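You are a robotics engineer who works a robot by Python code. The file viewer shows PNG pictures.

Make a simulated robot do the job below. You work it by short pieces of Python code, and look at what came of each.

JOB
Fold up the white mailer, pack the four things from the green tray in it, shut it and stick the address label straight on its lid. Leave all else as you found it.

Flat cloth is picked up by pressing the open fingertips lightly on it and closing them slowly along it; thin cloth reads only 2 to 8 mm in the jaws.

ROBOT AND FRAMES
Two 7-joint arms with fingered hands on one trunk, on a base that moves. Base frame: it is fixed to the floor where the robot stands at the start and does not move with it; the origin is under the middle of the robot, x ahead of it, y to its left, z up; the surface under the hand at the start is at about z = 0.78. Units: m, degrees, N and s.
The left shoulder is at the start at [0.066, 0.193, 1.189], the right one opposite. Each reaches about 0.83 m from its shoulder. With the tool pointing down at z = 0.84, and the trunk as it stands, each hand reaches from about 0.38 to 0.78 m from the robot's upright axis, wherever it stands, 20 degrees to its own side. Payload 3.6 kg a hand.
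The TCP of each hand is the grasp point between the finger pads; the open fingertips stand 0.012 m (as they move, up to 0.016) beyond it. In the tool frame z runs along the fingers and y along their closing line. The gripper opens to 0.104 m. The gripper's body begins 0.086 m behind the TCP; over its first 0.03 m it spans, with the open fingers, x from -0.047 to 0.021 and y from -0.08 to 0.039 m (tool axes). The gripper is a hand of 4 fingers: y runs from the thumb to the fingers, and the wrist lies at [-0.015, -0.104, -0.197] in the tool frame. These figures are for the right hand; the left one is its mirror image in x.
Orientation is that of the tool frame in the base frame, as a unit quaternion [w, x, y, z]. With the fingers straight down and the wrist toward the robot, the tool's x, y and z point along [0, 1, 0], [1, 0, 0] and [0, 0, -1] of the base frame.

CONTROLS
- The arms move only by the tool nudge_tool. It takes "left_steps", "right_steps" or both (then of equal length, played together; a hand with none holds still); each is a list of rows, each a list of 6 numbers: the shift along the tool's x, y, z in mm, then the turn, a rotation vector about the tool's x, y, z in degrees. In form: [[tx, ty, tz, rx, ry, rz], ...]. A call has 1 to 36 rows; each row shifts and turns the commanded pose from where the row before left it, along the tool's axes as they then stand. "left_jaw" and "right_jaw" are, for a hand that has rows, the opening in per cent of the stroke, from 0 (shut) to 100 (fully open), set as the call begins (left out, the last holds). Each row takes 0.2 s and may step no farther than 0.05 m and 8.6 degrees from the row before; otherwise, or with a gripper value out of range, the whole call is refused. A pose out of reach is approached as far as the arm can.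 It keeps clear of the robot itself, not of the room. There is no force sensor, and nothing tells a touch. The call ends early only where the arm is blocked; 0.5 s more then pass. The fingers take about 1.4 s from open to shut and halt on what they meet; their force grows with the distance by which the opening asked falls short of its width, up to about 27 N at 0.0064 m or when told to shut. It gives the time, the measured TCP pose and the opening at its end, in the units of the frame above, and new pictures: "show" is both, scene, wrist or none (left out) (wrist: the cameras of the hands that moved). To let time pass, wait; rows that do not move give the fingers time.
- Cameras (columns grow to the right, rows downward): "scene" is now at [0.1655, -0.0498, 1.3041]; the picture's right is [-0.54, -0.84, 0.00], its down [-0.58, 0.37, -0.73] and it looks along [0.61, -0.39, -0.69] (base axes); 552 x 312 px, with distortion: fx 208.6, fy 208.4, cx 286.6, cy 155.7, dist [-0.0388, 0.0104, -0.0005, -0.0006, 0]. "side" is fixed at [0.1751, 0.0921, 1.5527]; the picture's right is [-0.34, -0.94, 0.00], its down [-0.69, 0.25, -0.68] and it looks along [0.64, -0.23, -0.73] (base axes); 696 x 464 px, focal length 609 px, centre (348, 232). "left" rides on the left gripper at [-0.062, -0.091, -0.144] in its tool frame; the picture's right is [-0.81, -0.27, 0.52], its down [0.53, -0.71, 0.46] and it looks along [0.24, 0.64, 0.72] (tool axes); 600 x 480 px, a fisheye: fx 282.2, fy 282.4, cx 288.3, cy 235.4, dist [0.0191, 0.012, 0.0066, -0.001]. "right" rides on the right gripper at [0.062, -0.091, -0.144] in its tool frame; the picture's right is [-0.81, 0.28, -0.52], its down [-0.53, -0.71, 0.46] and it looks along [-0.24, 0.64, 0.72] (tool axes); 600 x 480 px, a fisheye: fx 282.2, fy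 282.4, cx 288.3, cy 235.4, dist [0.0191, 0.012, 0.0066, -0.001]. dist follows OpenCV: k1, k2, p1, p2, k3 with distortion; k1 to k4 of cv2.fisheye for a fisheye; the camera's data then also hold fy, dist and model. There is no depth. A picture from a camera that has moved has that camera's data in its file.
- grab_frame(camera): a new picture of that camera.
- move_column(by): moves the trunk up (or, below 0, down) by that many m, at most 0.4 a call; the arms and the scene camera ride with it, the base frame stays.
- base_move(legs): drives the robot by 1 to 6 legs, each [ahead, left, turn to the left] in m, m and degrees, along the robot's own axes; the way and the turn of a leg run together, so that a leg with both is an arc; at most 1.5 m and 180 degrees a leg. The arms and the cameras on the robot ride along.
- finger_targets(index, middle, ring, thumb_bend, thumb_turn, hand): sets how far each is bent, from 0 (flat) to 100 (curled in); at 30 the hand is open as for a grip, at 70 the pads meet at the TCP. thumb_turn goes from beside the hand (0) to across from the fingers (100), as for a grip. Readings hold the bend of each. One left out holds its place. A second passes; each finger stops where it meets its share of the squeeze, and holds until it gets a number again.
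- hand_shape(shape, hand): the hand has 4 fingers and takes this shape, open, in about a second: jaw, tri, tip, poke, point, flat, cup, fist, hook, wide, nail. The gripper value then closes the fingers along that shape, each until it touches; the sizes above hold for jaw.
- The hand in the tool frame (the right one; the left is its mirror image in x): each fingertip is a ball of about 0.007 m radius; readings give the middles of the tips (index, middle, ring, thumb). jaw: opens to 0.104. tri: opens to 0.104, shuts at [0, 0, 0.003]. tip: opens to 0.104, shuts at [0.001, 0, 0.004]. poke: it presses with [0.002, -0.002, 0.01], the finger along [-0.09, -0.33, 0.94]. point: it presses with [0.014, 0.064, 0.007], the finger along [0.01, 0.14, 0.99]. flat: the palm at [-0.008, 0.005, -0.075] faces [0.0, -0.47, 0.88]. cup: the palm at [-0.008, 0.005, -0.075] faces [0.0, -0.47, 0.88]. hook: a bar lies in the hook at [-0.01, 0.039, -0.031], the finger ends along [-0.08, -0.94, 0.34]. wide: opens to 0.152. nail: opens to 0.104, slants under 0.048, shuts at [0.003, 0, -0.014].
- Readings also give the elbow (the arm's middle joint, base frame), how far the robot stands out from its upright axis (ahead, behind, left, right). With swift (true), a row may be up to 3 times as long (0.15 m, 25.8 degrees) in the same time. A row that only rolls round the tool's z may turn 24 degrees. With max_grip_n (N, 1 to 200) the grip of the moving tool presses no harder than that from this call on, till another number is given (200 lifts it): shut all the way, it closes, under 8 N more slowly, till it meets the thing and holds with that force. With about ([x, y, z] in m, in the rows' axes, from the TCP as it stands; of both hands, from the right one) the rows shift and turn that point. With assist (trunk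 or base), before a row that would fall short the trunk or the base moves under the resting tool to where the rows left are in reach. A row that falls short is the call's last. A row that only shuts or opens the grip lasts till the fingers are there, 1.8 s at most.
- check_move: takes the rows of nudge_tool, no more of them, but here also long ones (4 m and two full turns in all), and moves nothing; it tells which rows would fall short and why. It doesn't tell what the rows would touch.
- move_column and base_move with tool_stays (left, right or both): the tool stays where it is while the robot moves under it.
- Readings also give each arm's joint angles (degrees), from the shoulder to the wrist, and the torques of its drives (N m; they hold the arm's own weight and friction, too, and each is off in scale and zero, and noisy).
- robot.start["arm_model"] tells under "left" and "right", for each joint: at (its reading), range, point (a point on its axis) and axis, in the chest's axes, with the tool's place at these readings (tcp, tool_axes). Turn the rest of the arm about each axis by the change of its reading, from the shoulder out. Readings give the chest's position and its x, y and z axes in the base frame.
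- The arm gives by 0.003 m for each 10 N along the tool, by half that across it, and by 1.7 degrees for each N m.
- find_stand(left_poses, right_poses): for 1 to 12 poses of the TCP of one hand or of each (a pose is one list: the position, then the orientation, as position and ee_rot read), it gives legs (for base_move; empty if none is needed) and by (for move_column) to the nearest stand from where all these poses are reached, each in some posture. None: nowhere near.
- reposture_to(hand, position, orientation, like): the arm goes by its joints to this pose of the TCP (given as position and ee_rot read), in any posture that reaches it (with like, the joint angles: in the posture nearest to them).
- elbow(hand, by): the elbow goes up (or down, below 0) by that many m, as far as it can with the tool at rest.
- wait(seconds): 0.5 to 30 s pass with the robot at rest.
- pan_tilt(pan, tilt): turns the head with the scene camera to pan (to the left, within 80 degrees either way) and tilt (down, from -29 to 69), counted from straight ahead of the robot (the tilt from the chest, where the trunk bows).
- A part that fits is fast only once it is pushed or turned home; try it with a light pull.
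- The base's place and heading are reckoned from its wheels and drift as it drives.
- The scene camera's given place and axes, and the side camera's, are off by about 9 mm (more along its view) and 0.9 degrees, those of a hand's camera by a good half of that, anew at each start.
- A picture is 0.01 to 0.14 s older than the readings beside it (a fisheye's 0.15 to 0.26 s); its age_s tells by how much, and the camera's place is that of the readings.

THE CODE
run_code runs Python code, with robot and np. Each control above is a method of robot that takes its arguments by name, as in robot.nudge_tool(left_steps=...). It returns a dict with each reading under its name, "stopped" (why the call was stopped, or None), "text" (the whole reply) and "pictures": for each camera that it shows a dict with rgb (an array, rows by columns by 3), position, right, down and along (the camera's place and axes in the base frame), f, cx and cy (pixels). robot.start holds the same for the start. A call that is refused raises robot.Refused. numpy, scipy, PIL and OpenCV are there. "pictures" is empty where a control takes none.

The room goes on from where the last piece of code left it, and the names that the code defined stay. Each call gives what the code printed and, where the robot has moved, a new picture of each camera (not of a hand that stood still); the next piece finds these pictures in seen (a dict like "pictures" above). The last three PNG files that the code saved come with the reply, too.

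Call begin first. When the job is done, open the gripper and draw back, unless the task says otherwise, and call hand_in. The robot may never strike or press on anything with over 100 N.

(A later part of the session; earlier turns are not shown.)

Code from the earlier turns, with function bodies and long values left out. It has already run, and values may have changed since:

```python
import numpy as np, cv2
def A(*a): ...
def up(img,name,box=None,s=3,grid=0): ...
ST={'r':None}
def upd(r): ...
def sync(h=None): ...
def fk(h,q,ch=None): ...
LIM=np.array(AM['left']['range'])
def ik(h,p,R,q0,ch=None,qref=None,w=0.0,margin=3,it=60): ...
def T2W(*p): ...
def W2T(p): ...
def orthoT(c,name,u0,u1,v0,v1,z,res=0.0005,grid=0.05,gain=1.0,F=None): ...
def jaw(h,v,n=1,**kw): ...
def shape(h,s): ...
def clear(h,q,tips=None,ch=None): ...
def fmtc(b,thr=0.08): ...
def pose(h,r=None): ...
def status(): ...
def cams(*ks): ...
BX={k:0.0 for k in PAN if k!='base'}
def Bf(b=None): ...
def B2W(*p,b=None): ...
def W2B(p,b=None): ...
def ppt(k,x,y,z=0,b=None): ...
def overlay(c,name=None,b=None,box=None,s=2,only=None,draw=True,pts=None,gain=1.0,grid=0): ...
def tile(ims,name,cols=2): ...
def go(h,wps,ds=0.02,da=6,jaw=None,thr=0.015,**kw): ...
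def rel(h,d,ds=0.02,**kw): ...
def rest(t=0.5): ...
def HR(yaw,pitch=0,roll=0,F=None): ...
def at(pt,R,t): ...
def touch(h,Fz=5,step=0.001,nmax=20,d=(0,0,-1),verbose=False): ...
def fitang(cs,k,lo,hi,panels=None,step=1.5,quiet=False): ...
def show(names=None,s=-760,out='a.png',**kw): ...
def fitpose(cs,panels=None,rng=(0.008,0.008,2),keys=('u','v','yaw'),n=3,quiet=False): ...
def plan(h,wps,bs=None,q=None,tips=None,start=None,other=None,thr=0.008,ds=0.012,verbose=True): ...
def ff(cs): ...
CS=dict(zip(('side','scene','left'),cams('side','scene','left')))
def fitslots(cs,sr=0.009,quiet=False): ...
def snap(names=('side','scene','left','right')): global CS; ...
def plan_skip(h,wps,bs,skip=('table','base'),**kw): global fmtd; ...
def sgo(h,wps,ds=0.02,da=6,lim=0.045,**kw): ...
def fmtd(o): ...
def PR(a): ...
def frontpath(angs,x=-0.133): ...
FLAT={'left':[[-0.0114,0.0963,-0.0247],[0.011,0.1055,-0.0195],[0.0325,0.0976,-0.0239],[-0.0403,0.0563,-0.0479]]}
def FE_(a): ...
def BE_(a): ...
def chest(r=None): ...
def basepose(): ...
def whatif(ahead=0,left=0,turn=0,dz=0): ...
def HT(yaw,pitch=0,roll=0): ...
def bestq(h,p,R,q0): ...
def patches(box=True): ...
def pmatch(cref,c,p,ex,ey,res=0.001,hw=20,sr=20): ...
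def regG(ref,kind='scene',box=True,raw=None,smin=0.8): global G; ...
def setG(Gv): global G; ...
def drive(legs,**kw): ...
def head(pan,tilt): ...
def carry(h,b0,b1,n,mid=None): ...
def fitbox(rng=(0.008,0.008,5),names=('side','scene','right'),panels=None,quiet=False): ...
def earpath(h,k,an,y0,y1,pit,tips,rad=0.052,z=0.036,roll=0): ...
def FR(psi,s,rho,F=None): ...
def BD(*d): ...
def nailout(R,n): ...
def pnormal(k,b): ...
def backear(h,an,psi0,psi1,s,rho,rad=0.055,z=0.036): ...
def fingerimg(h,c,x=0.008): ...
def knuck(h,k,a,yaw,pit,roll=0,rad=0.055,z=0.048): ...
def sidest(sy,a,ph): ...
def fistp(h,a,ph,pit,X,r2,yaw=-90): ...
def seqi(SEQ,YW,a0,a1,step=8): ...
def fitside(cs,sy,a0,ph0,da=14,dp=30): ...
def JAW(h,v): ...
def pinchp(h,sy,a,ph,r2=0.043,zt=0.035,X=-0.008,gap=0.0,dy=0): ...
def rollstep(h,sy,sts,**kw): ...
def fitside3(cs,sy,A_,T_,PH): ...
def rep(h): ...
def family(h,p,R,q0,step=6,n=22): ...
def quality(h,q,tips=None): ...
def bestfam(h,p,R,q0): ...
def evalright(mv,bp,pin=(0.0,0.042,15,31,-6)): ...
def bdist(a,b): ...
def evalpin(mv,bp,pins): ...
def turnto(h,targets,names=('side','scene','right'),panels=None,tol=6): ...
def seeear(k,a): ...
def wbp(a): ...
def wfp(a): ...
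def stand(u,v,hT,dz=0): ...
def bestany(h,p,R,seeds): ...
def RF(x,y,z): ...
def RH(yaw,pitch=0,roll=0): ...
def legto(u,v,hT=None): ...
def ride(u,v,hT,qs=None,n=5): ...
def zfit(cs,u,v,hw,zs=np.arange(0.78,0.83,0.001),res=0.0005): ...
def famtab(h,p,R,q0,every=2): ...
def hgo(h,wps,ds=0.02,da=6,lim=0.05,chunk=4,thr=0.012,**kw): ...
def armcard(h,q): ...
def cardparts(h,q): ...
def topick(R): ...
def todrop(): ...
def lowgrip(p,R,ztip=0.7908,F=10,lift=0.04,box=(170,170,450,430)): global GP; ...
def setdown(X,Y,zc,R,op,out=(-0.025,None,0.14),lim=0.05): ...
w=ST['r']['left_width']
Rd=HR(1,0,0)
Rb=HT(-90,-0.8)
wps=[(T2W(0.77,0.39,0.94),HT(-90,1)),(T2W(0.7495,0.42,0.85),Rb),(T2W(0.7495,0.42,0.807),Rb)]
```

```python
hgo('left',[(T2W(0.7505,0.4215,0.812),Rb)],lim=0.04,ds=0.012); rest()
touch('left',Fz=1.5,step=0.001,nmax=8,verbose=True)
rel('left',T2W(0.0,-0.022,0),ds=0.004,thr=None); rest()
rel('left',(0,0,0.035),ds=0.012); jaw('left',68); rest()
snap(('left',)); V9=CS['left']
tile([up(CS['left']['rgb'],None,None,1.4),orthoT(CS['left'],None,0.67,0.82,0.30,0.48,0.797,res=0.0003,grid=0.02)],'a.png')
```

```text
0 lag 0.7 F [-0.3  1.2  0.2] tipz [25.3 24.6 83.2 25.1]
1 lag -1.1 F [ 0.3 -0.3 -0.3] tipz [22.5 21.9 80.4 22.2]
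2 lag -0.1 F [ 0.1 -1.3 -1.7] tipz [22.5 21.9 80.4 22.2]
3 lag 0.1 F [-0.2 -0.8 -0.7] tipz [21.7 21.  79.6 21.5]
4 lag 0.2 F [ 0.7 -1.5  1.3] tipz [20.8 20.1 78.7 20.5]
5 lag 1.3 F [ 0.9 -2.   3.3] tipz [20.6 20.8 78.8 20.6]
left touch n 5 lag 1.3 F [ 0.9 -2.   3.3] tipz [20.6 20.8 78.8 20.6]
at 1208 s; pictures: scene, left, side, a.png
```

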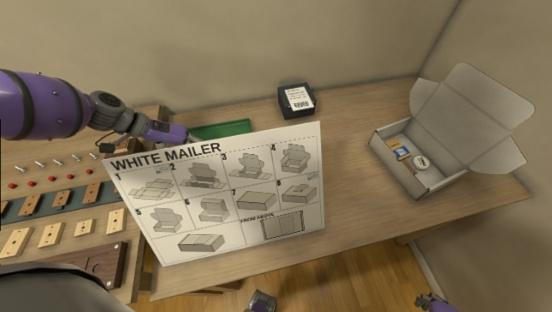

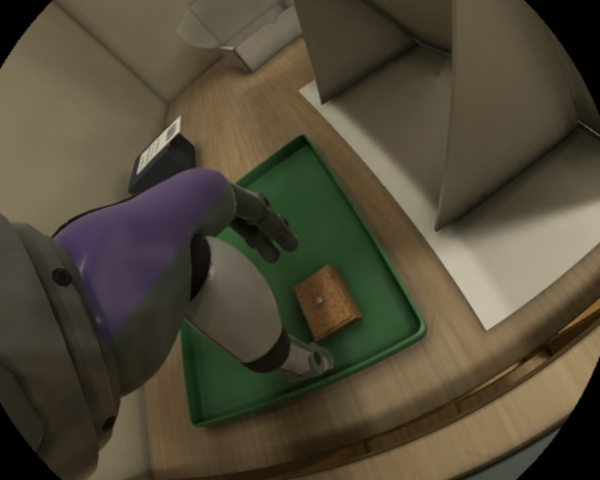

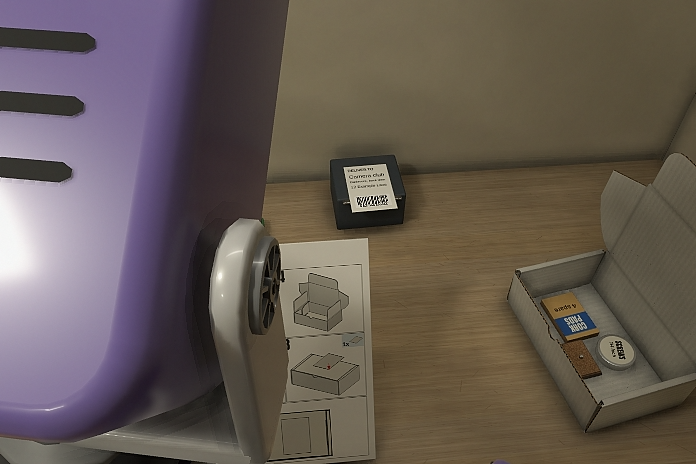

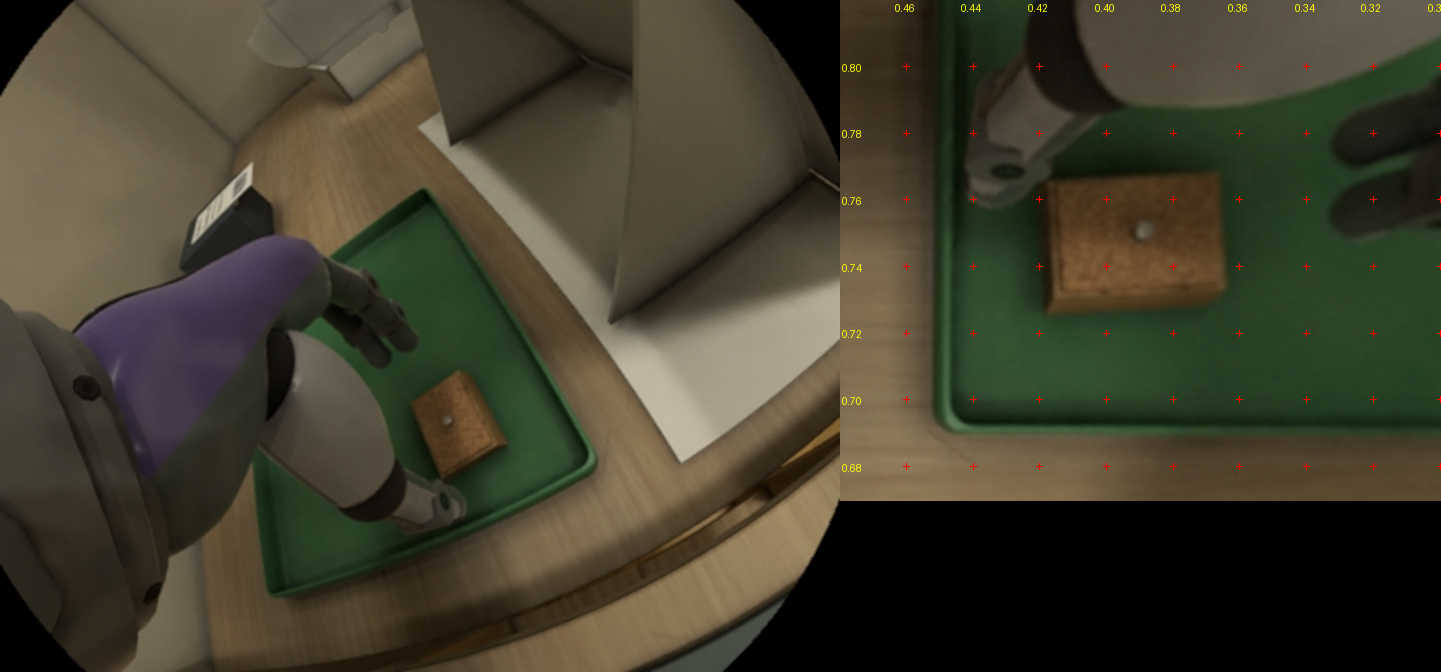

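```python
jaw('left',61); print(ST['r']['left_width'])
go('left',[(T2W(0.7495,0.3895,0.83),HT(-88,-0.8))])
lowgrip(T2W(0.7495,0.3895,0.7945),HT(-88,-0.8),F=10)
```

```text
0.0623
tips [[0.7409, 0.3501, 0.7925], [0.7586, 0.3514, 0.7918], [0.773, 0.3981, 0.8509], [0.7457, 0.4297, 0.7931]] err [-0.8 -2.1  3. ]
w 0.0479 [[0.7413, 0.3664, 0.7931], [0.7589, 0.3655, 0.792], [0.7741, 0.3983, 0.8508], [0.7465, 0.431, 0.7925]]
[0.7491 0.3897 0.7961]
w 0.0443
at 1219 s; pictures: scene, left, side, a.png
```

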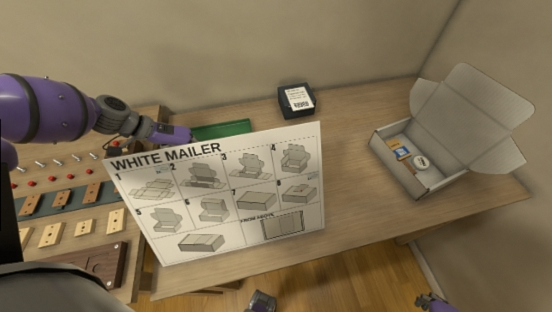

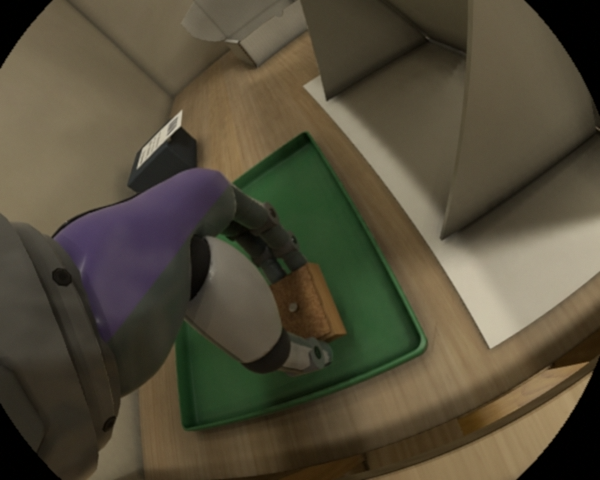

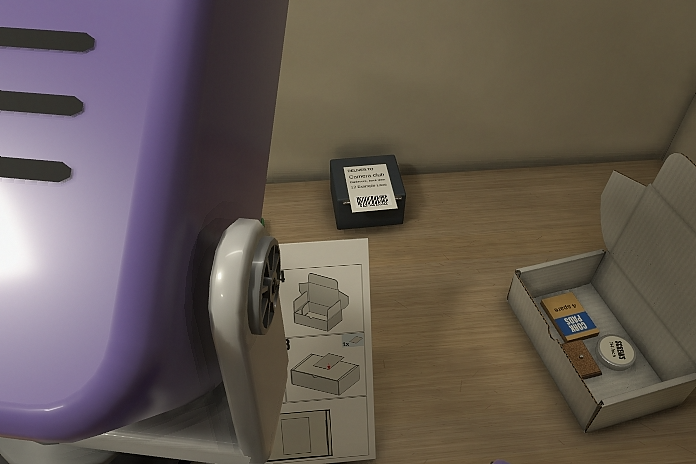

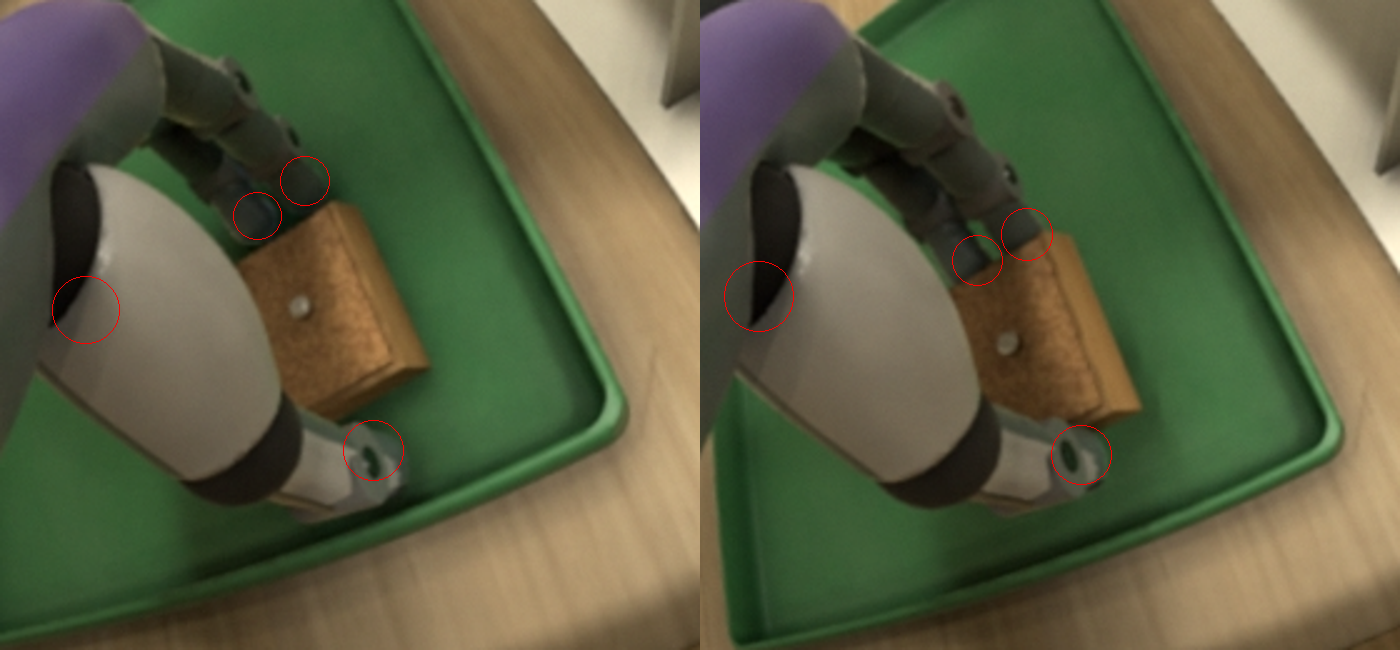

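```python
for i in range(3):
    rest(1.0); print(ST['r']['left_width'],np.round(ST['r']['left_fingertips'],4).tolist())
snap(('left',))
c=CS['left']; p,R=pose('left')
# plate pose in tool frame from the corners
up(np.clip(c['rgb']*1.4,0,255).astype(np.uint8),'a.png',(250,240,370,380),6,10)
```

```text
0.0443 [[-0.0087, 0.0217, 0.0035], [0.0078, 0.0234, 0.0037], [0.0248, -0.0054, -0.0643], [-0.0019, -0.0399, 0.0027]]
0.0443 [[-0.0087, 0.0217, 0.0035], [0.0078, 0.0234, 0.0037], [0.0248, -0.0054, -0.0643], [-0.0019, -0.0399, 0.0027]]
0.0443 [[-0.0087, 0.0217, 0.0035], [0.0078, 0.0234, 0.0037], [0.0248, -0.0054, -0.0643], [-0.0019, -0.0399, 0.0027]]
at 1222 s; pictures: scene, side, a.png
```

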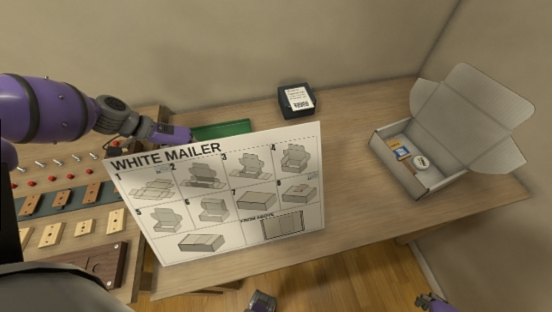

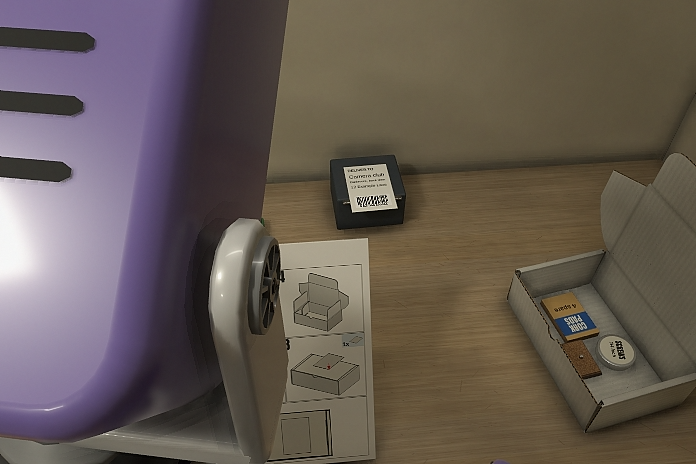

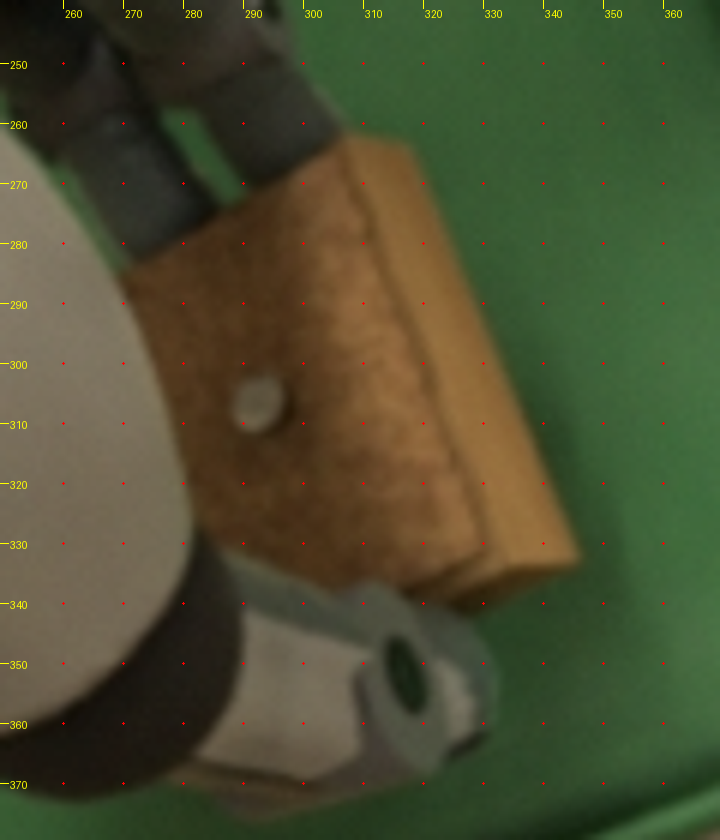

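```python
hgo('left',[(T2W(0.79,0.33,0.85),HT(-80,0)),(T2W(0.79,0.27,0.87),HT(-75,1))],lim=0.05,chunk=6); rest(); w=ST['r']['left_width']; print('w',w); assert w>0.043
snap(('left',)); VTRAY=CS['left']
hgo('left',[(T2W(0.79,0.24,0.95),HT(-75,2))],lim=0.05); rest()
todrop()
Rd=HR(0,0,0)
wps=[(T2W(0.70,-0.12,0.95),HR(3,1)),(B2W(-0.02,-0.07,0.14),Rd),(B2W(-0.003,-0.073,0.10),Rd),(B2W(-0.003,-0.073,0.014),Rd)]
plan('left',wps,thr=0.02)
hgo('left',wps[:3],lim=0.06,chunk=6); rest(); status()
snap(('scene','left'))
tile([overlay(CS['left'],None,s=-760),orthoT(CS['left'],None,-0.09,0.09,-0.13,0.13,0.014,res=0.0004,grid=0.02,F=Bf(),gain=1.3)],'a.png')
tile([orthoT(CS['left'],None,-0.09,0.09,-0.13,0.03,W2B(pose('left')[0])[2]+0.002,res=0.0004,grid=0.02,F=Bf(),gain=1.3),up(VTRAY['rgb'],None,None,1)],'b.png'); print(W2B(pose('left')[0]))
```

```text
w 0.0443
ride {'l:card': np.float64(0.09), 'l:block': np.float64(0.082)}
base [0.2257, -0.0079, -52.2]
regG n 35 G [ 0.0002  0.0118 -0.4169] med px 0.71
[0.2233 0.0371 0.    ] -37.783069796412704 w 0.0438
0 q [ 96  59 -98 111  65 -41  21]    | 
1 q [ 88  24 -96 107  40 -57  53]  card:0.040(fore)  | 
2 q [ 84  21 -97  99  37 -52  52]  card:0.032(upper)  | 
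3 q [  75   17 -100   86   29  -43   52]  card:-0.018(upper)  | middle_tip/base:2 index_tip/base:4 thumb_tip/base:4 middle/base:8 index/base:11 thumb/base:14 thumb/ir:16 thumb/f:16
elbow up [0.676 0.238 1.255]
elbow up [0.681 0.198 1.274]
left T [ 0.5301 -0.2978  0.8823] q [  96   18 -112   98   39  -44   65] el [0.65  0.042 1.2  ] err [ 0.8  0.5 -0.7] [0.2 0.4 0.1] w 0.0435 
right T [ 0.2208 -0.3236  0.7214] q [-29  32  -2 114   5 -31  28] el [-0.1   -0.164  1.059] err [-0.   0.1  0. ] [-0.  0.  0.] w 0.036 
[-0.0034 -0.0721  0.0993]
at 1240 s; pictures: scene, right, left, side, a.png, b.png
```

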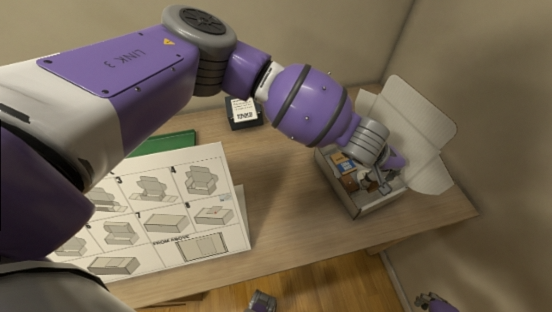

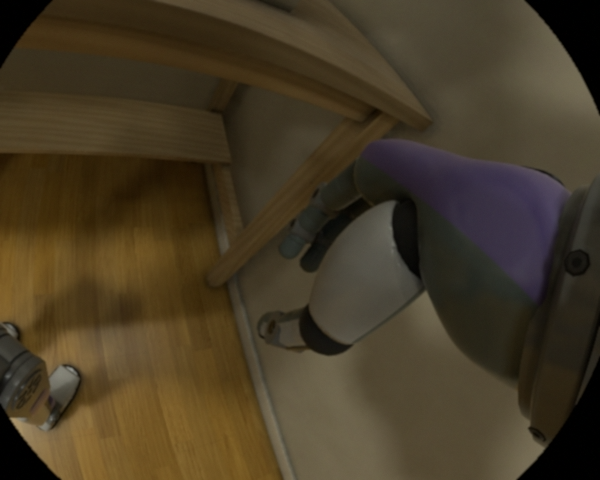

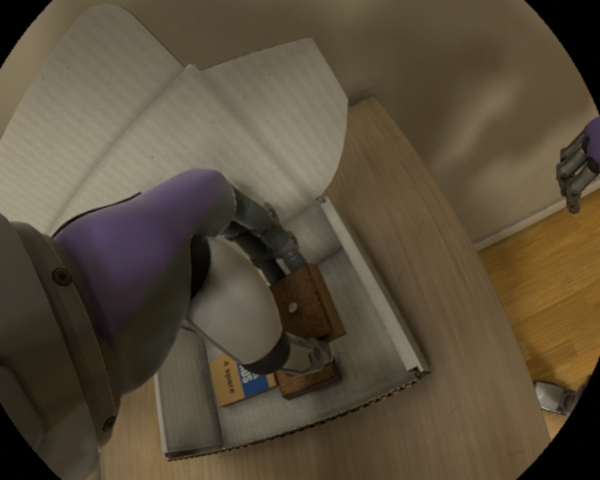

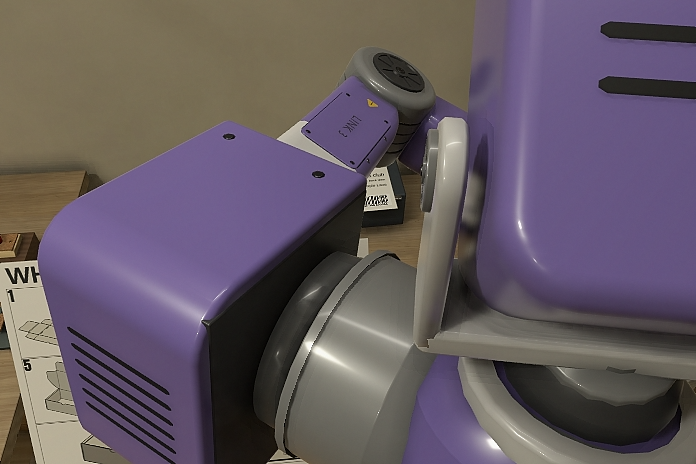

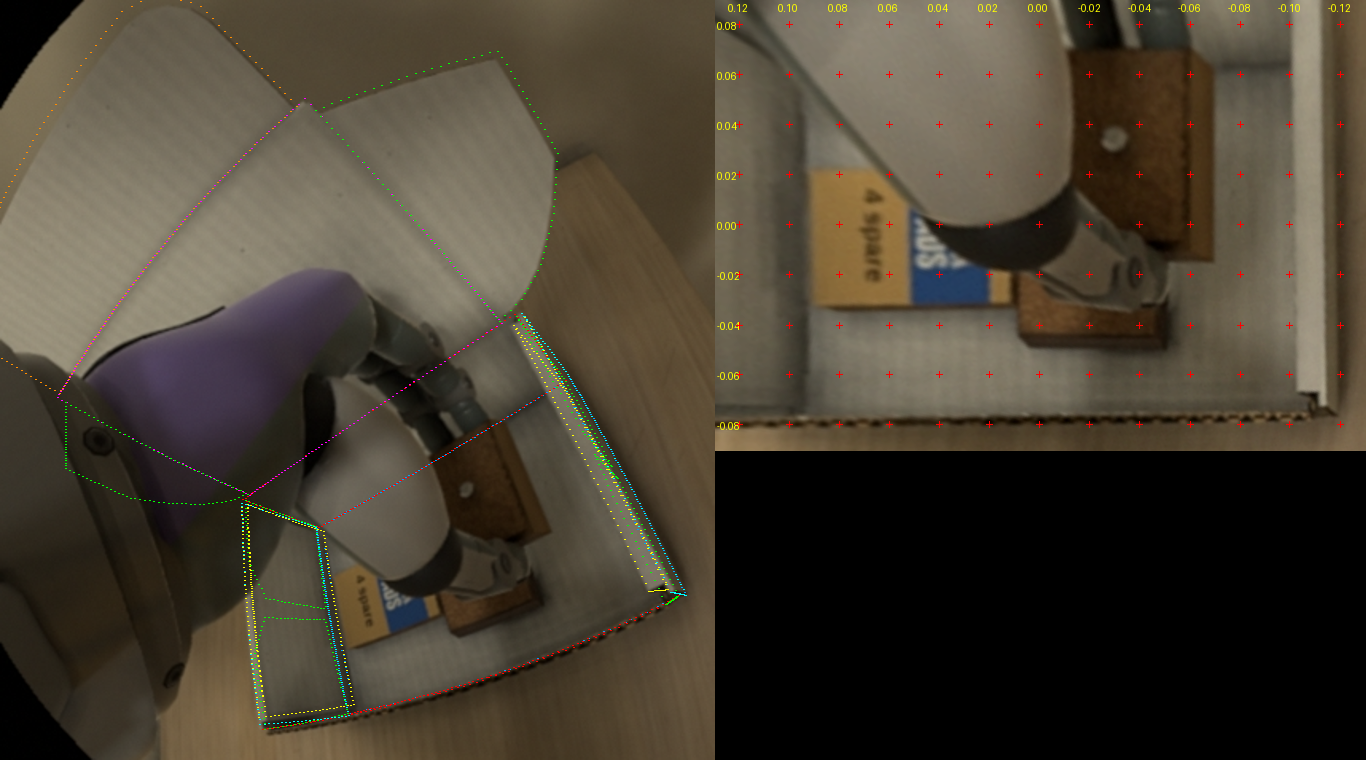

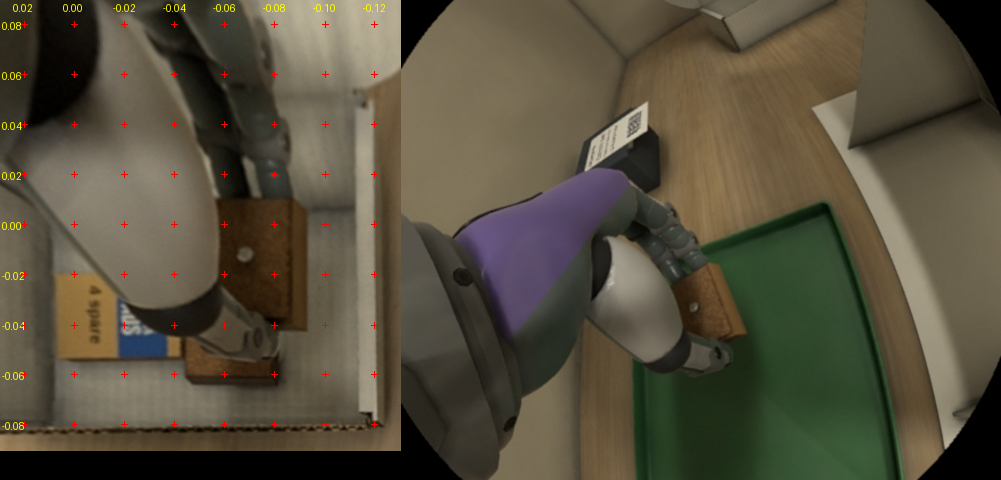

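```python
setdown(0.0,-0.075,0.0131,HR(0,-0.5,0),58,out=(-0.015,-0.02,0.13))
```

```text
elbow up [0.635 0.019 1.198]
left touch n 2 lag 0.3 F [-0.3  2.3  1.6] tipz [ 8.5  9.9 77.7 10.1]
[ 0.     -0.0757  0.0134] 0.0423
left T [ 0.5793 -0.2785  0.9119] q [ 106   23 -118  101   45  -37   63] el [0.668 0.066 1.248] err [-0.  -1.2 -1.1] [0.1 0.1 0.1] w 0.0598 
right T [ 0.2208 -0.3236  0.7214] q [-29  32  -1 114   5 -31  28] el [-0.1   -0.164  1.059] err [-0.   0.1  0. ] [-0.  0.  0.] w 0.036
at 1252 s; pictures: scene, left, side, a.png
```

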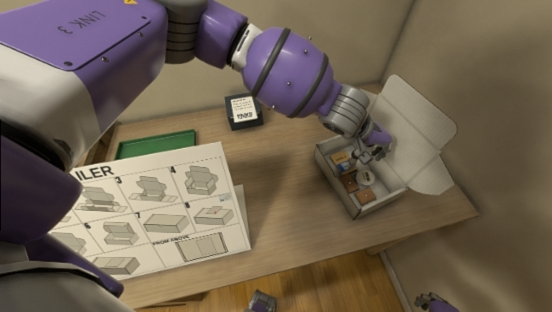

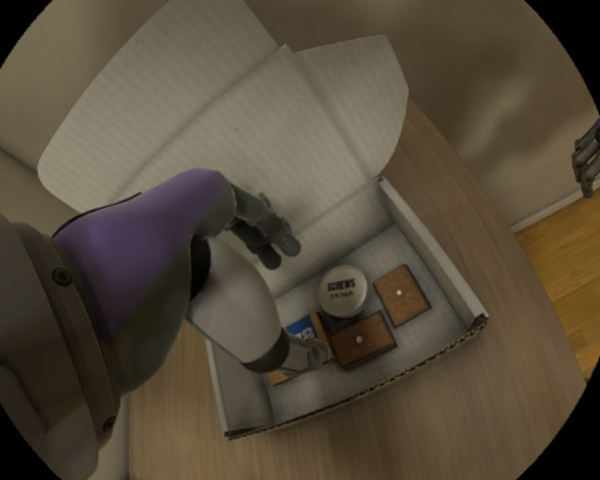

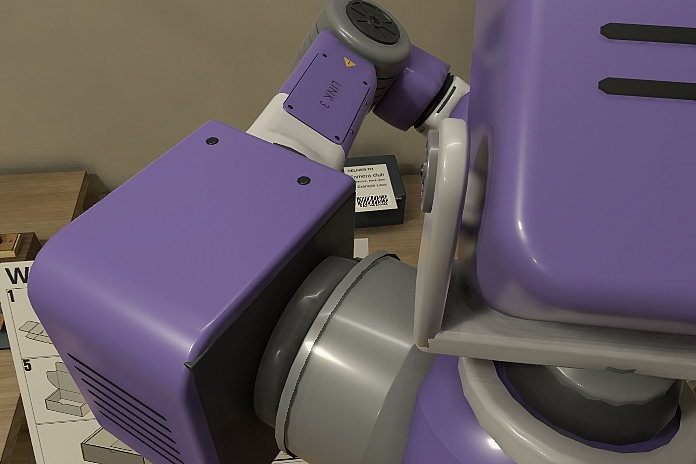

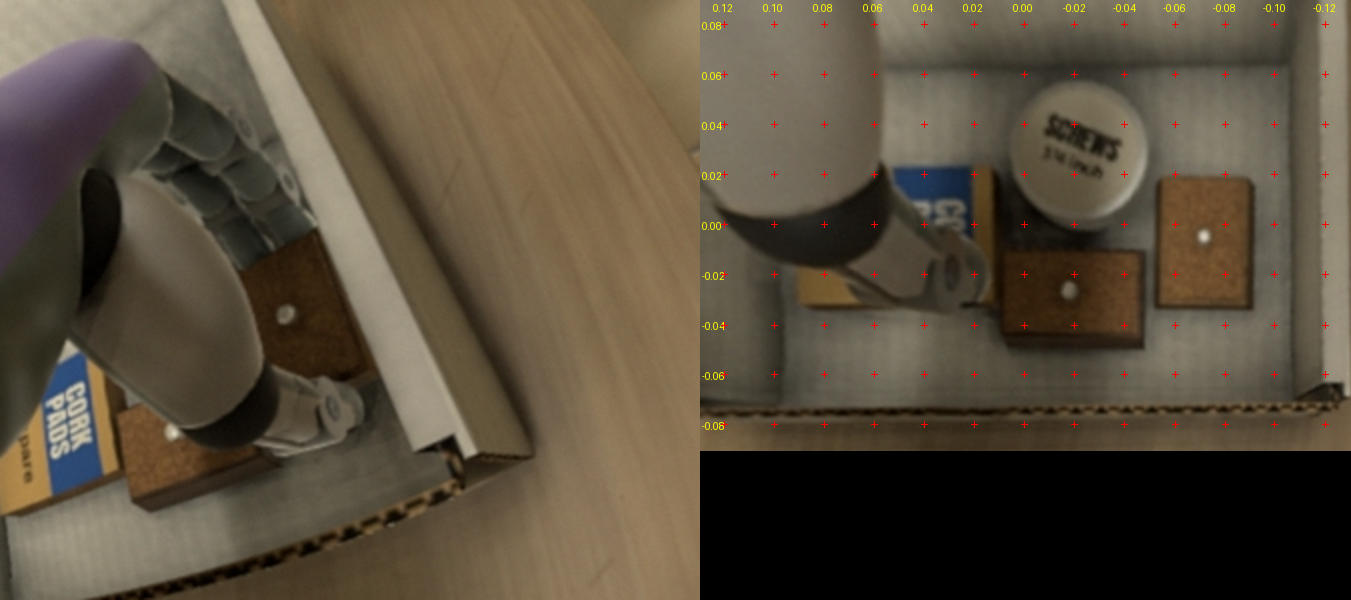

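```python
src='''
def tipon(h,k,x,y,b,R,tips,i=0,gap=0.0,side=-1):
    z=-(0.0027+0.007+gap) if side<0 else 0.007+gap
    return at(ppt(k,x,y,z,{**BX,**b}),R,tips[i])
SEED={'left':[A(40,20,-20,90,0,0,0),A(30,40,-40,100,60,-30,0),A(20,20,-20,90,-60,30,0)],'right':[A(40,20,-20,90,0,0,0),A(30,40,-40,100,60,-30,0),A(20,20,-20,90,-60,30,0)]}
def qual(h,q,tips=None):
    m=np.minimum(q-LIM[:,0],LIM[:,1]-q).min(); c=clear(h,q,tips); cm=min(v[0] for k,v in c.items() if k!='table' or v[1] in('fore','upper','wrist','cam'))
    return min(m/25,1)+min(cm/0.07,1)*1.5-0.002*abs(q[4])-0.002*abs(q[6])-0.002*abs(q[5]),m,cm
def post(h,p,R,seeds=None,tips=None,quiet=False,tag=''):
    best=None
    for s in seeds or SEED[h]:
        q,e,_=ik(h,p,R,s,it=80)
        if e>1: continue
        for qq in family(h,p,R,q):
            v=qual(h,A(qq),tips)
            if best is None or v[0]>best[0][0]: best=(v,A(qq))
        break
    if best is None:
        if not quiet: print(tag,h,'unreachable %.0f'%e)
        return None
    if not quiet: print(tag,h,best[1].round().astype(int),'marg %.0f clr %.3f'%best[0][1:],'el',W2T(fk(h,best[1])[2][3]).round(2),fmtc(clear(h,best[1],tips),0.06))
    return best[1]
'''
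open('lib22.py','w').write(src); exec(src)
BPACK=dict(BX)
def flapR(ph): return FR(112,8+0.17*ph,75-0.95*ph)
def wingR(a,sy=-1): return FR(-sy*(105+0.45*a),20,-sy*80)
FL,FRt=FLAT['left'],FLAT['right']
for st in ((0.01,-0.035,-20.7,-0.1),(0.01,-0.035,-20.7,0),(-0.05,-0.1,-15,-0.1)):
    stand(*st); print('==',st)
    post('left',*tipon('left','lid',0.275,-0.02,{},FR(40,-12,-25),FL,0,side=1),tag='sup')
    for ph in (0,50,95): post('right',*tipon('right','flap',0.353,-0.04,{'flap':ph},flapR(ph),FRt,0),tag='flap%d'%ph)
    for a in (0,50,95): post('right',*tipon('right','wr',0.225,-0.160,{'wr':a},wingR(a),FRt,1),tag='wing%d'%a)
    post('left',*at(B2W(0.03,-0.025,0.028),HR(15,24,-7),FL[1]),tag='pin')
whatif()
```

```text
== (0.01, -0.035, -20.7, -0.1)
sup left [ 60   9 -58  81 -53 -29 110] marg 32 clr 0.057 el [0.32 0.09 0.92] table:0.057(fore)
flap0 right [ 61  13  14  85  79 -89  21] marg 26 clr 0.028 el [ 0.16 -0.38  0.94] wallR:0.028(fore)
flap50 right [ 62  21   0  92  71 -85 -12] marg 30 clr 0.064 el [ 0.14 -0.41  0.95] 
flap95 right [ 67  31 -17  93  68 -74 -42] marg 41 clr 0.074 el [ 0.13 -0.45  0.98] 
wing0 right [ 28  35  11 111  90 -71  35] marg 33 clr 0.054 el [-0.03 -0.42  0.91] wallR:0.054(fore)
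wing50 right [ 44  40  -2  94 106 -85  19] marg 30 clr 0.018 el [ 0.02 -0.45  0.95] wallR:0.018(fore)
wing95 right [ 79  44 -49  63 130 -91  -6] marg 24 clr -0.010 el [ 0.12 -0.49  1.04] wallR:-0.010(fore)
pin left [ 84   5 -50  59  51 -89  -2] marg 26 clr 0.092 el [0.39 0.03 1.02] 
== (0.01, -0.035, -20.7, 0)
sup left [ 53   2 -63  52  85  29 -23] marg 25 clr 0.084 el [0.29 0.05 1.02] 
flap0 right [ 51   8  19  70  74 -88   2] marg 27 clr 0.028 el [ 0.14 -0.35  1.03] wallR:0.028(fore)
flap50 right [ 50  28 -13  80  82 -67 -25] marg 48 clr 0.064 el [ 0.09 -0.42  1.05] 
flap95 right [ 56  36 -31  82  76 -55 -52] marg 59 clr 0.073 el [ 0.09 -0.45  1.08] 
wing0 right [ 19  40  -5  95 101 -55  15] marg 49 clr 0.054 el [-0.05 -0.43  1.03] wallR:0.054(fore)
wing50 right [ 35  30  -2  77  97 -88   2] marg 27 clr 0.018 el [ 0.03 -0.41  1.02] wallR:0.018(fore)
wing95 right [ 76  33 -71  33 140 -92 -29] marg 23 clr -0.007 el [ 0.16 -0.45  1.13] wallR:-0.007(fore)
pin left [ 83  -1 -83  31  80 -62 -11] marg 22 clr 0.124 el [0.37 0.   1.15] 
== (-0.05, -0.1, -15, -0.1)
sup left [ 54   2 -35  75 -13  -7  54] marg 25 clr 0.060 el [0.22 0.02 0.9 ] table:0.060(fore)
flap0 right [ 63   4  20  86  65 -89  21] marg 26 clr 0.028 el [ 0.15 -0.38  0.94] wallR:0.028(fore)
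flap50 right [ 64  12   3  91  59 -85 -10] marg 30 clr 0.064 el [ 0.14 -0.42  0.94] 
flap95 right [ 67  21 -11  91  54 -78 -40] marg 37 clr 0.073 el [ 0.14 -0.45  0.96] 
wing0 right [ 32  19  13 115  73 -78  40] marg 29 clr 0.054 el [-0.01 -0.42  0.88] wallR:0.054(fore)
wing50 right [ 44  25   6  98  90 -89  26] marg 26 clr 0.018 el [ 0.03 -0.46  0.91] wallR:0.018(fore)
wing95 right [ 71  35 -30  65 114 -91   4] marg 24 clr -0.015 el [ 0.11 -0.51  1.  ] wallR:-0.015(fore)
pin left [ 94   2 -57  40  62 -82 -17] marg 25 clr 0.130 el [ 0.34 -0.01  1.07]
at 1252 s; pictures: none, as the robot has not moved
```

```python
hgo('left',[(T2W(0.56,-0.16,0.98),HT(-55,5))],lim=0.06,chunk=6); jaw('left',50,max_grip_n=200); rest(); status()
REF=cams('scene')[0]
m=ride(0.01,-0.035,-37.8); assert m>0.05
drive([legto(0.01,-0.035)])
m=ride(0.01,-0.035,-20.7); assert m>0.05
drive([[0,0,float(-20.7-14-basepose()[1])]])
head(0,48)
g=regG(REF,smin=0.7)
if g is not None: setG(g)
print(W2T(basepose()[0]),basepose()[1]+14); status()
snap(('side','scene')); show(('side','scene'),s=-700)
```

```text
left T [ 0.5608 -0.1606  0.9801] q [ 113   38 -114  131   46  -67   89] el [0.683 0.141 1.284] err [ 0.8 -0.6  0.1] [0.1 0.3 0.2] w 0.051 
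right T [ 0.2208 -0.3236  0.7214] q [-29  32  -1 114   5 -31  28] el [-0.1   -0.164  1.059] err [-0.   0.1  0. ] [-0.  0.  0.] w 0.036 
ride {'l:card': np.float64(0.106)}
base [0.0067, -0.0279, -52.2]
ride {}
base [0.0057, -0.0218, -35.8]
regG n 28 G [ 0.0019  0.0097 -0.6075] med px 0.36
[ 0.0116 -0.0296  0.    ] -21.192470089603816
left T [ 0.3927 -0.1258  0.9801] q [ 113   38 -114  131   46  -67   89] el [0.422 0.198 1.283] err [ 0.   0.  -0.1] [-0.  0. -0.] w 0.0511 
right T [ 0.1119 -0.3798  0.72  ] q [-29  32  -1 114   5 -31  28] el [-0.241 -0.317  1.06 ] err [0.1 0.  0. ] [0. 0. 0.] w 0.036
at 1262 s; pictures: scene, right, left, side, a.png
```

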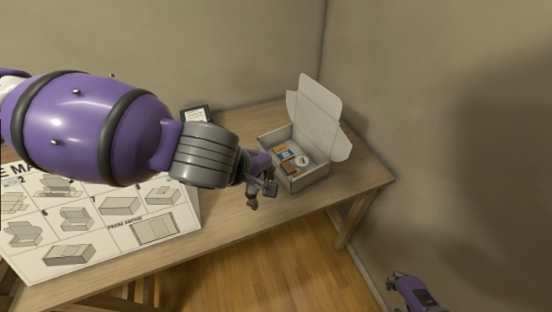

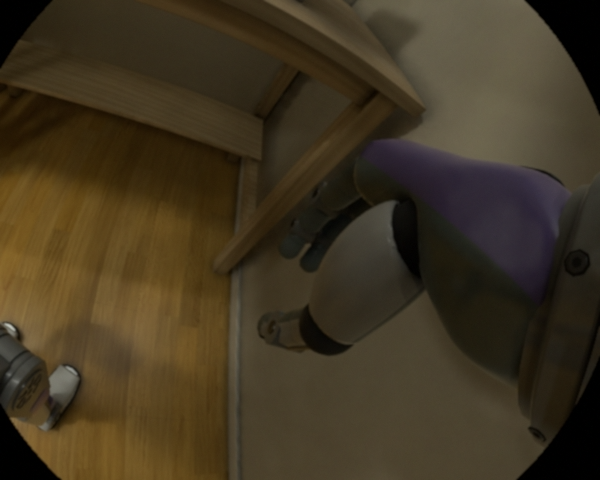

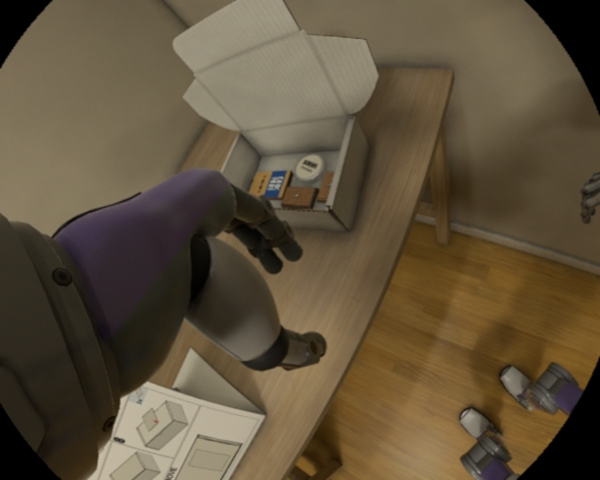

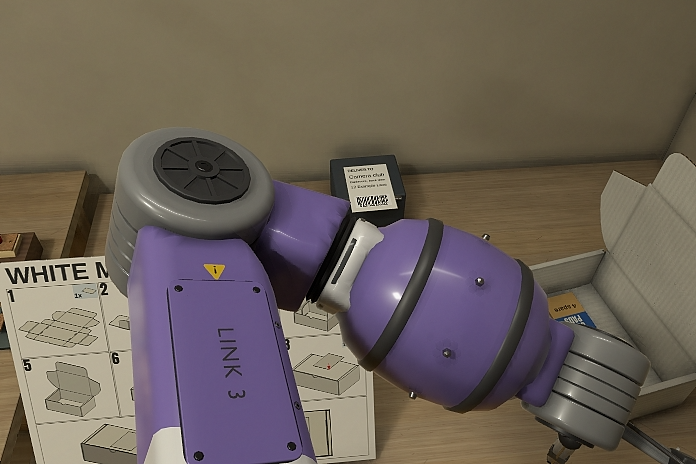

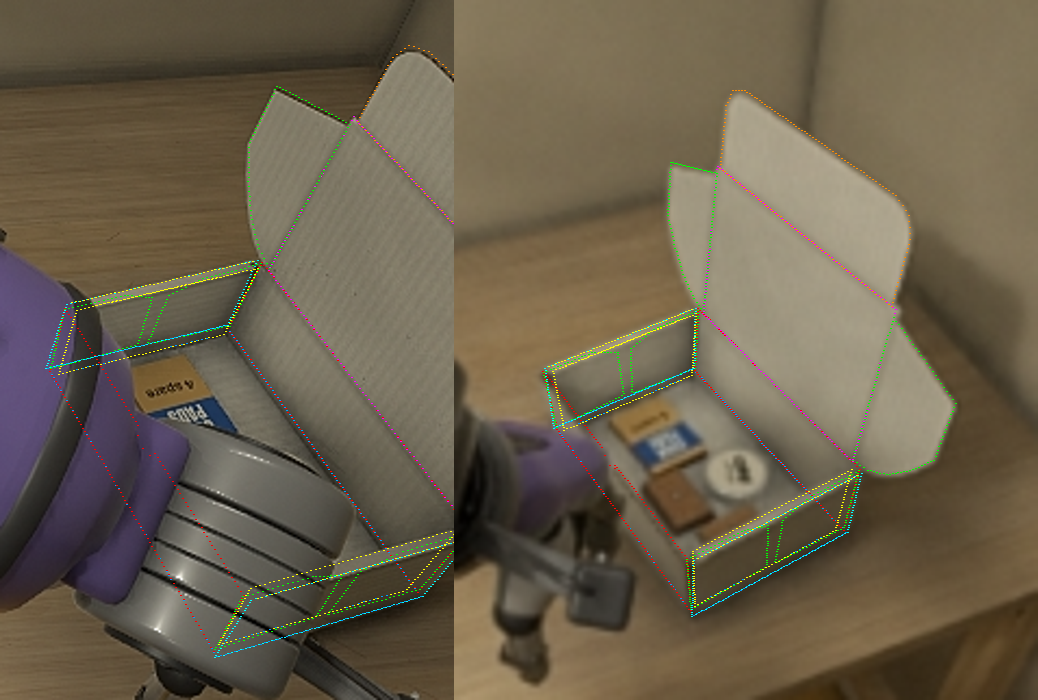

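```python
upd(robot.elbow(hand='left',by=-0.2)); upd(robot.move_column(by=-0.06)); rest(); sync(); status()
def flapR(ph): return FR(102,8+0.17*ph,75-0.92*ph)
Rs=FR(40,-12,-25)
pS=tipon('left','lid',0.275,-0.04,{},Rs,FL,0,side=1)[0]
pS0=pS+BD(-0.12,-0.06,0.02)
print(W2T(pS0))
plan('left',[(pS0,Rs),(pS,Rs)],tips=FL,ds=0.02)
pF=tipon('right','flap',0.353,-0.045,{},flapR(0),FRt,0,gap=0.02)[0]
pF0=pF+BD(0,-0.14,-0.02); print(W2T(pF0))
mid=(T2W(0.25,-0.36,0.85),HT(10,-35))
plan('right',[mid,(pF0,flapR(0)),(pF,flapR(0))],tips=FRt,ds=0.02)
```

```text
left T [ 0.3924 -0.1266  0.9203] q [  54   25  -43  136   24 -108   42] el [0.329 0.175 0.955] err [0. 0. 0.] [0. 0. 0.] w 0.0511 
right T [ 0.1124 -0.3785  0.66  ] q [-26  27   4 117   9 -29  19] el [-0.235 -0.296  1.003] err [0. 0. 0.] [0. 0. 0.] w 0.036 
[ 0.4511 -0.2588  0.9143]
0 q [ 22  10 -34 113 -38 -18  67]    | 
1 q [ 39  -9 -28  80 -46  -7  68]    | index_tip/lid:0 middle_tip/lid:4
[ 0.3562 -0.3895  1.0148]
0 q [-28  56   7 130  19   2  20]    | 
1 q [-52  96  48 110  20  30 128]  wallR:-0.010(fore)  | 
2 q [-58 120  57  93  37  26 124]  wallR:-0.010(fore)  |
at 1265 s; pictures: scene, right, left, side
```

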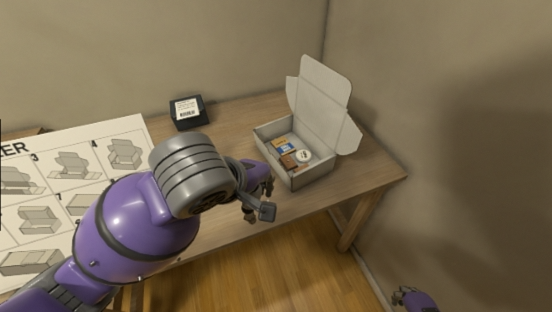

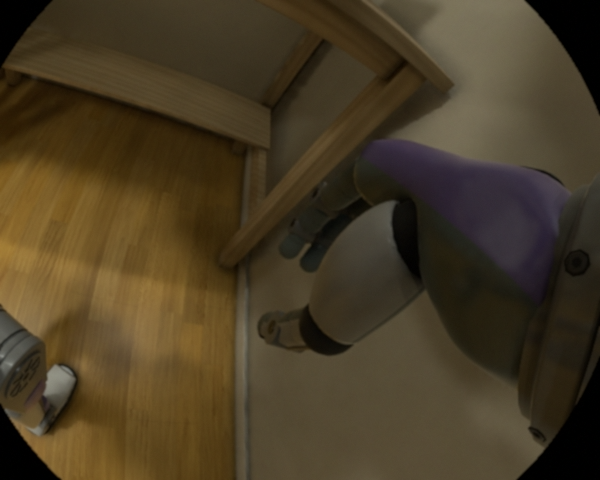

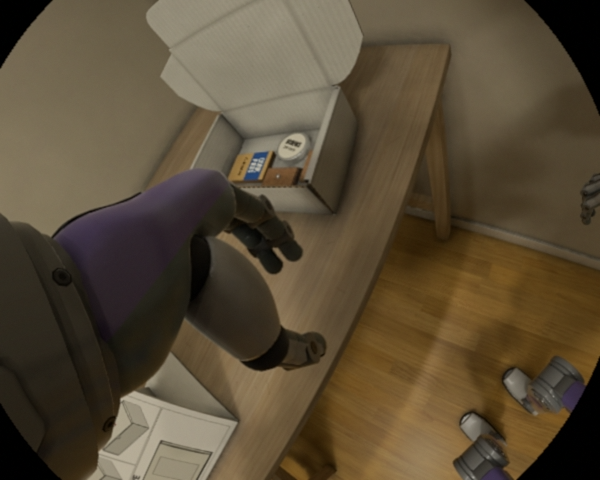

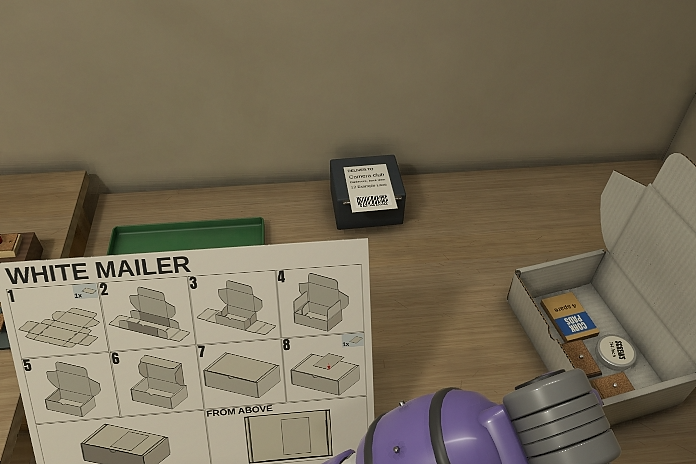

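```python
sgo('right',[(T2W(0.28,-0.36,0.76),HT(-5,-35))],lim=0.06)
upd(robot.elbow(hand='right',by=-0.1)); 
sgo('right',[(T2W(0.33,-0.36,0.90),HT(0,-70,10))],lim=0.06)
upd(robot.elbow(hand='right',by=-0.1)); rest(); status()
plan('right',[(pF0+BD(-0.03,0,-0.02),flapR(0)),(pF,flapR(0))],tips=FRt,ds=0.02)
post('right',pF,flapR(0))
```

```text
left T [ 0.3923 -0.1266  0.9201] q [  54   25  -43  136   24 -108   42] el [0.328 0.176 0.955] err [-0.1 -0.  -0.2] [-0.2  0.   0. ] w 0.0511 
right T [ 0.3292 -0.3589  0.8989] q [   0    5   19  111  127  -48 -105] el [-0.114 -0.23   0.909] err [-0.8  1.1 -1.1] [ 0.   0.4 -0.1] w 0.036 
0 q [ 15  68  -7 114 142 -29  -7]  wallR:0.024(fore)  | 
1 q [ 63  54 -39  93 123 -34  15]  wallR:0.018(fore)  | 
 right [ 55   4  22  93  67 -87  20] marg 27 clr 0.049 el [ 0.15 -0.33  0.94] wallR:0.049(fore)
at 1273 s; pictures: scene, right, side
```

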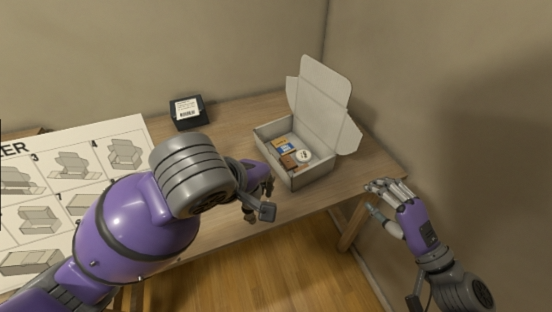

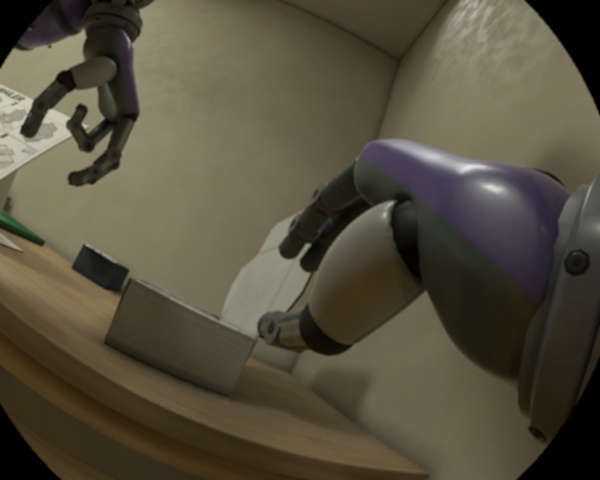

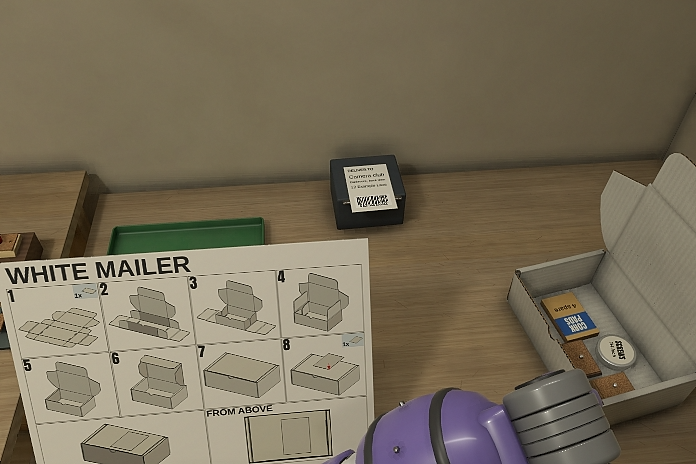

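```python
shape('right','flat'); shape('left','flat'); print(np.round(ST['r']['right_fingertips'],4).tolist(),np.round(ST['r']['left_fingertips'],4).tolist())
sgo('right',[(pF0+BD(-0.03,0,-0.02),flapR(0))],lim=0.055); upd(robot.elbow(hand='right',by=-0.05))
go('left',[(T2W(0.40,-0.16,0.93),Rs)],da=7); rest(); status()
cs=snap(); fitpose([CS['side'],CS['scene'],CS['left'],CS['right']],['base','f','b','sl','sr','il','ir'],rng=None); fitang(cs,'lid',-8,6,step=1)
show(s=-560)
```

```text
[[0.0127, 0.0963, -0.0255], [-0.0105, 0.1067, -0.0194], [-0.0324, 0.0967, -0.0231], [0.0399, 0.0561, -0.0461]] [[-0.0109, 0.0919, -0.0203], [0.0111, 0.1036, -0.0162], [0.0342, 0.0933, -0.0193], [-0.046, 0.0534, -0.0449]]
elbow down [-0.1254 -0.4298  0.9917]
elbow down [-0.1014 -0.4179  0.9614]
elbow down [-0.0498 -0.3615  0.9161]
elbow down [-0.0186 -0.3325  0.9025]
warning: ik error left 15.3
left T [ 0.3998 -0.1586  0.928 ] q [  6  24 -28 133 -33 -20  66] el [0.109 0.259 0.917] err [-0.2  1.4 -2. ] [ 2.3  1.2 -0.3] w 0.0 
right T [ 0.3528 -0.36    0.994 ] q [ 28  13  28 114  85 -86  21] el [ 0.008 -0.324  0.9  ] err [ 1.8 -0.1 -0.8] [-0.1  0.4 -0.2] w 0.0 wallR:0.056(fore)
pose {'u': 0.6003, 'v': -0.284, 'yaw': -78.9244}
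lid -2.7 peaks [(-3, 708)] median 550
at 1287 s; pictures: scene, right, left, side, a.png
```

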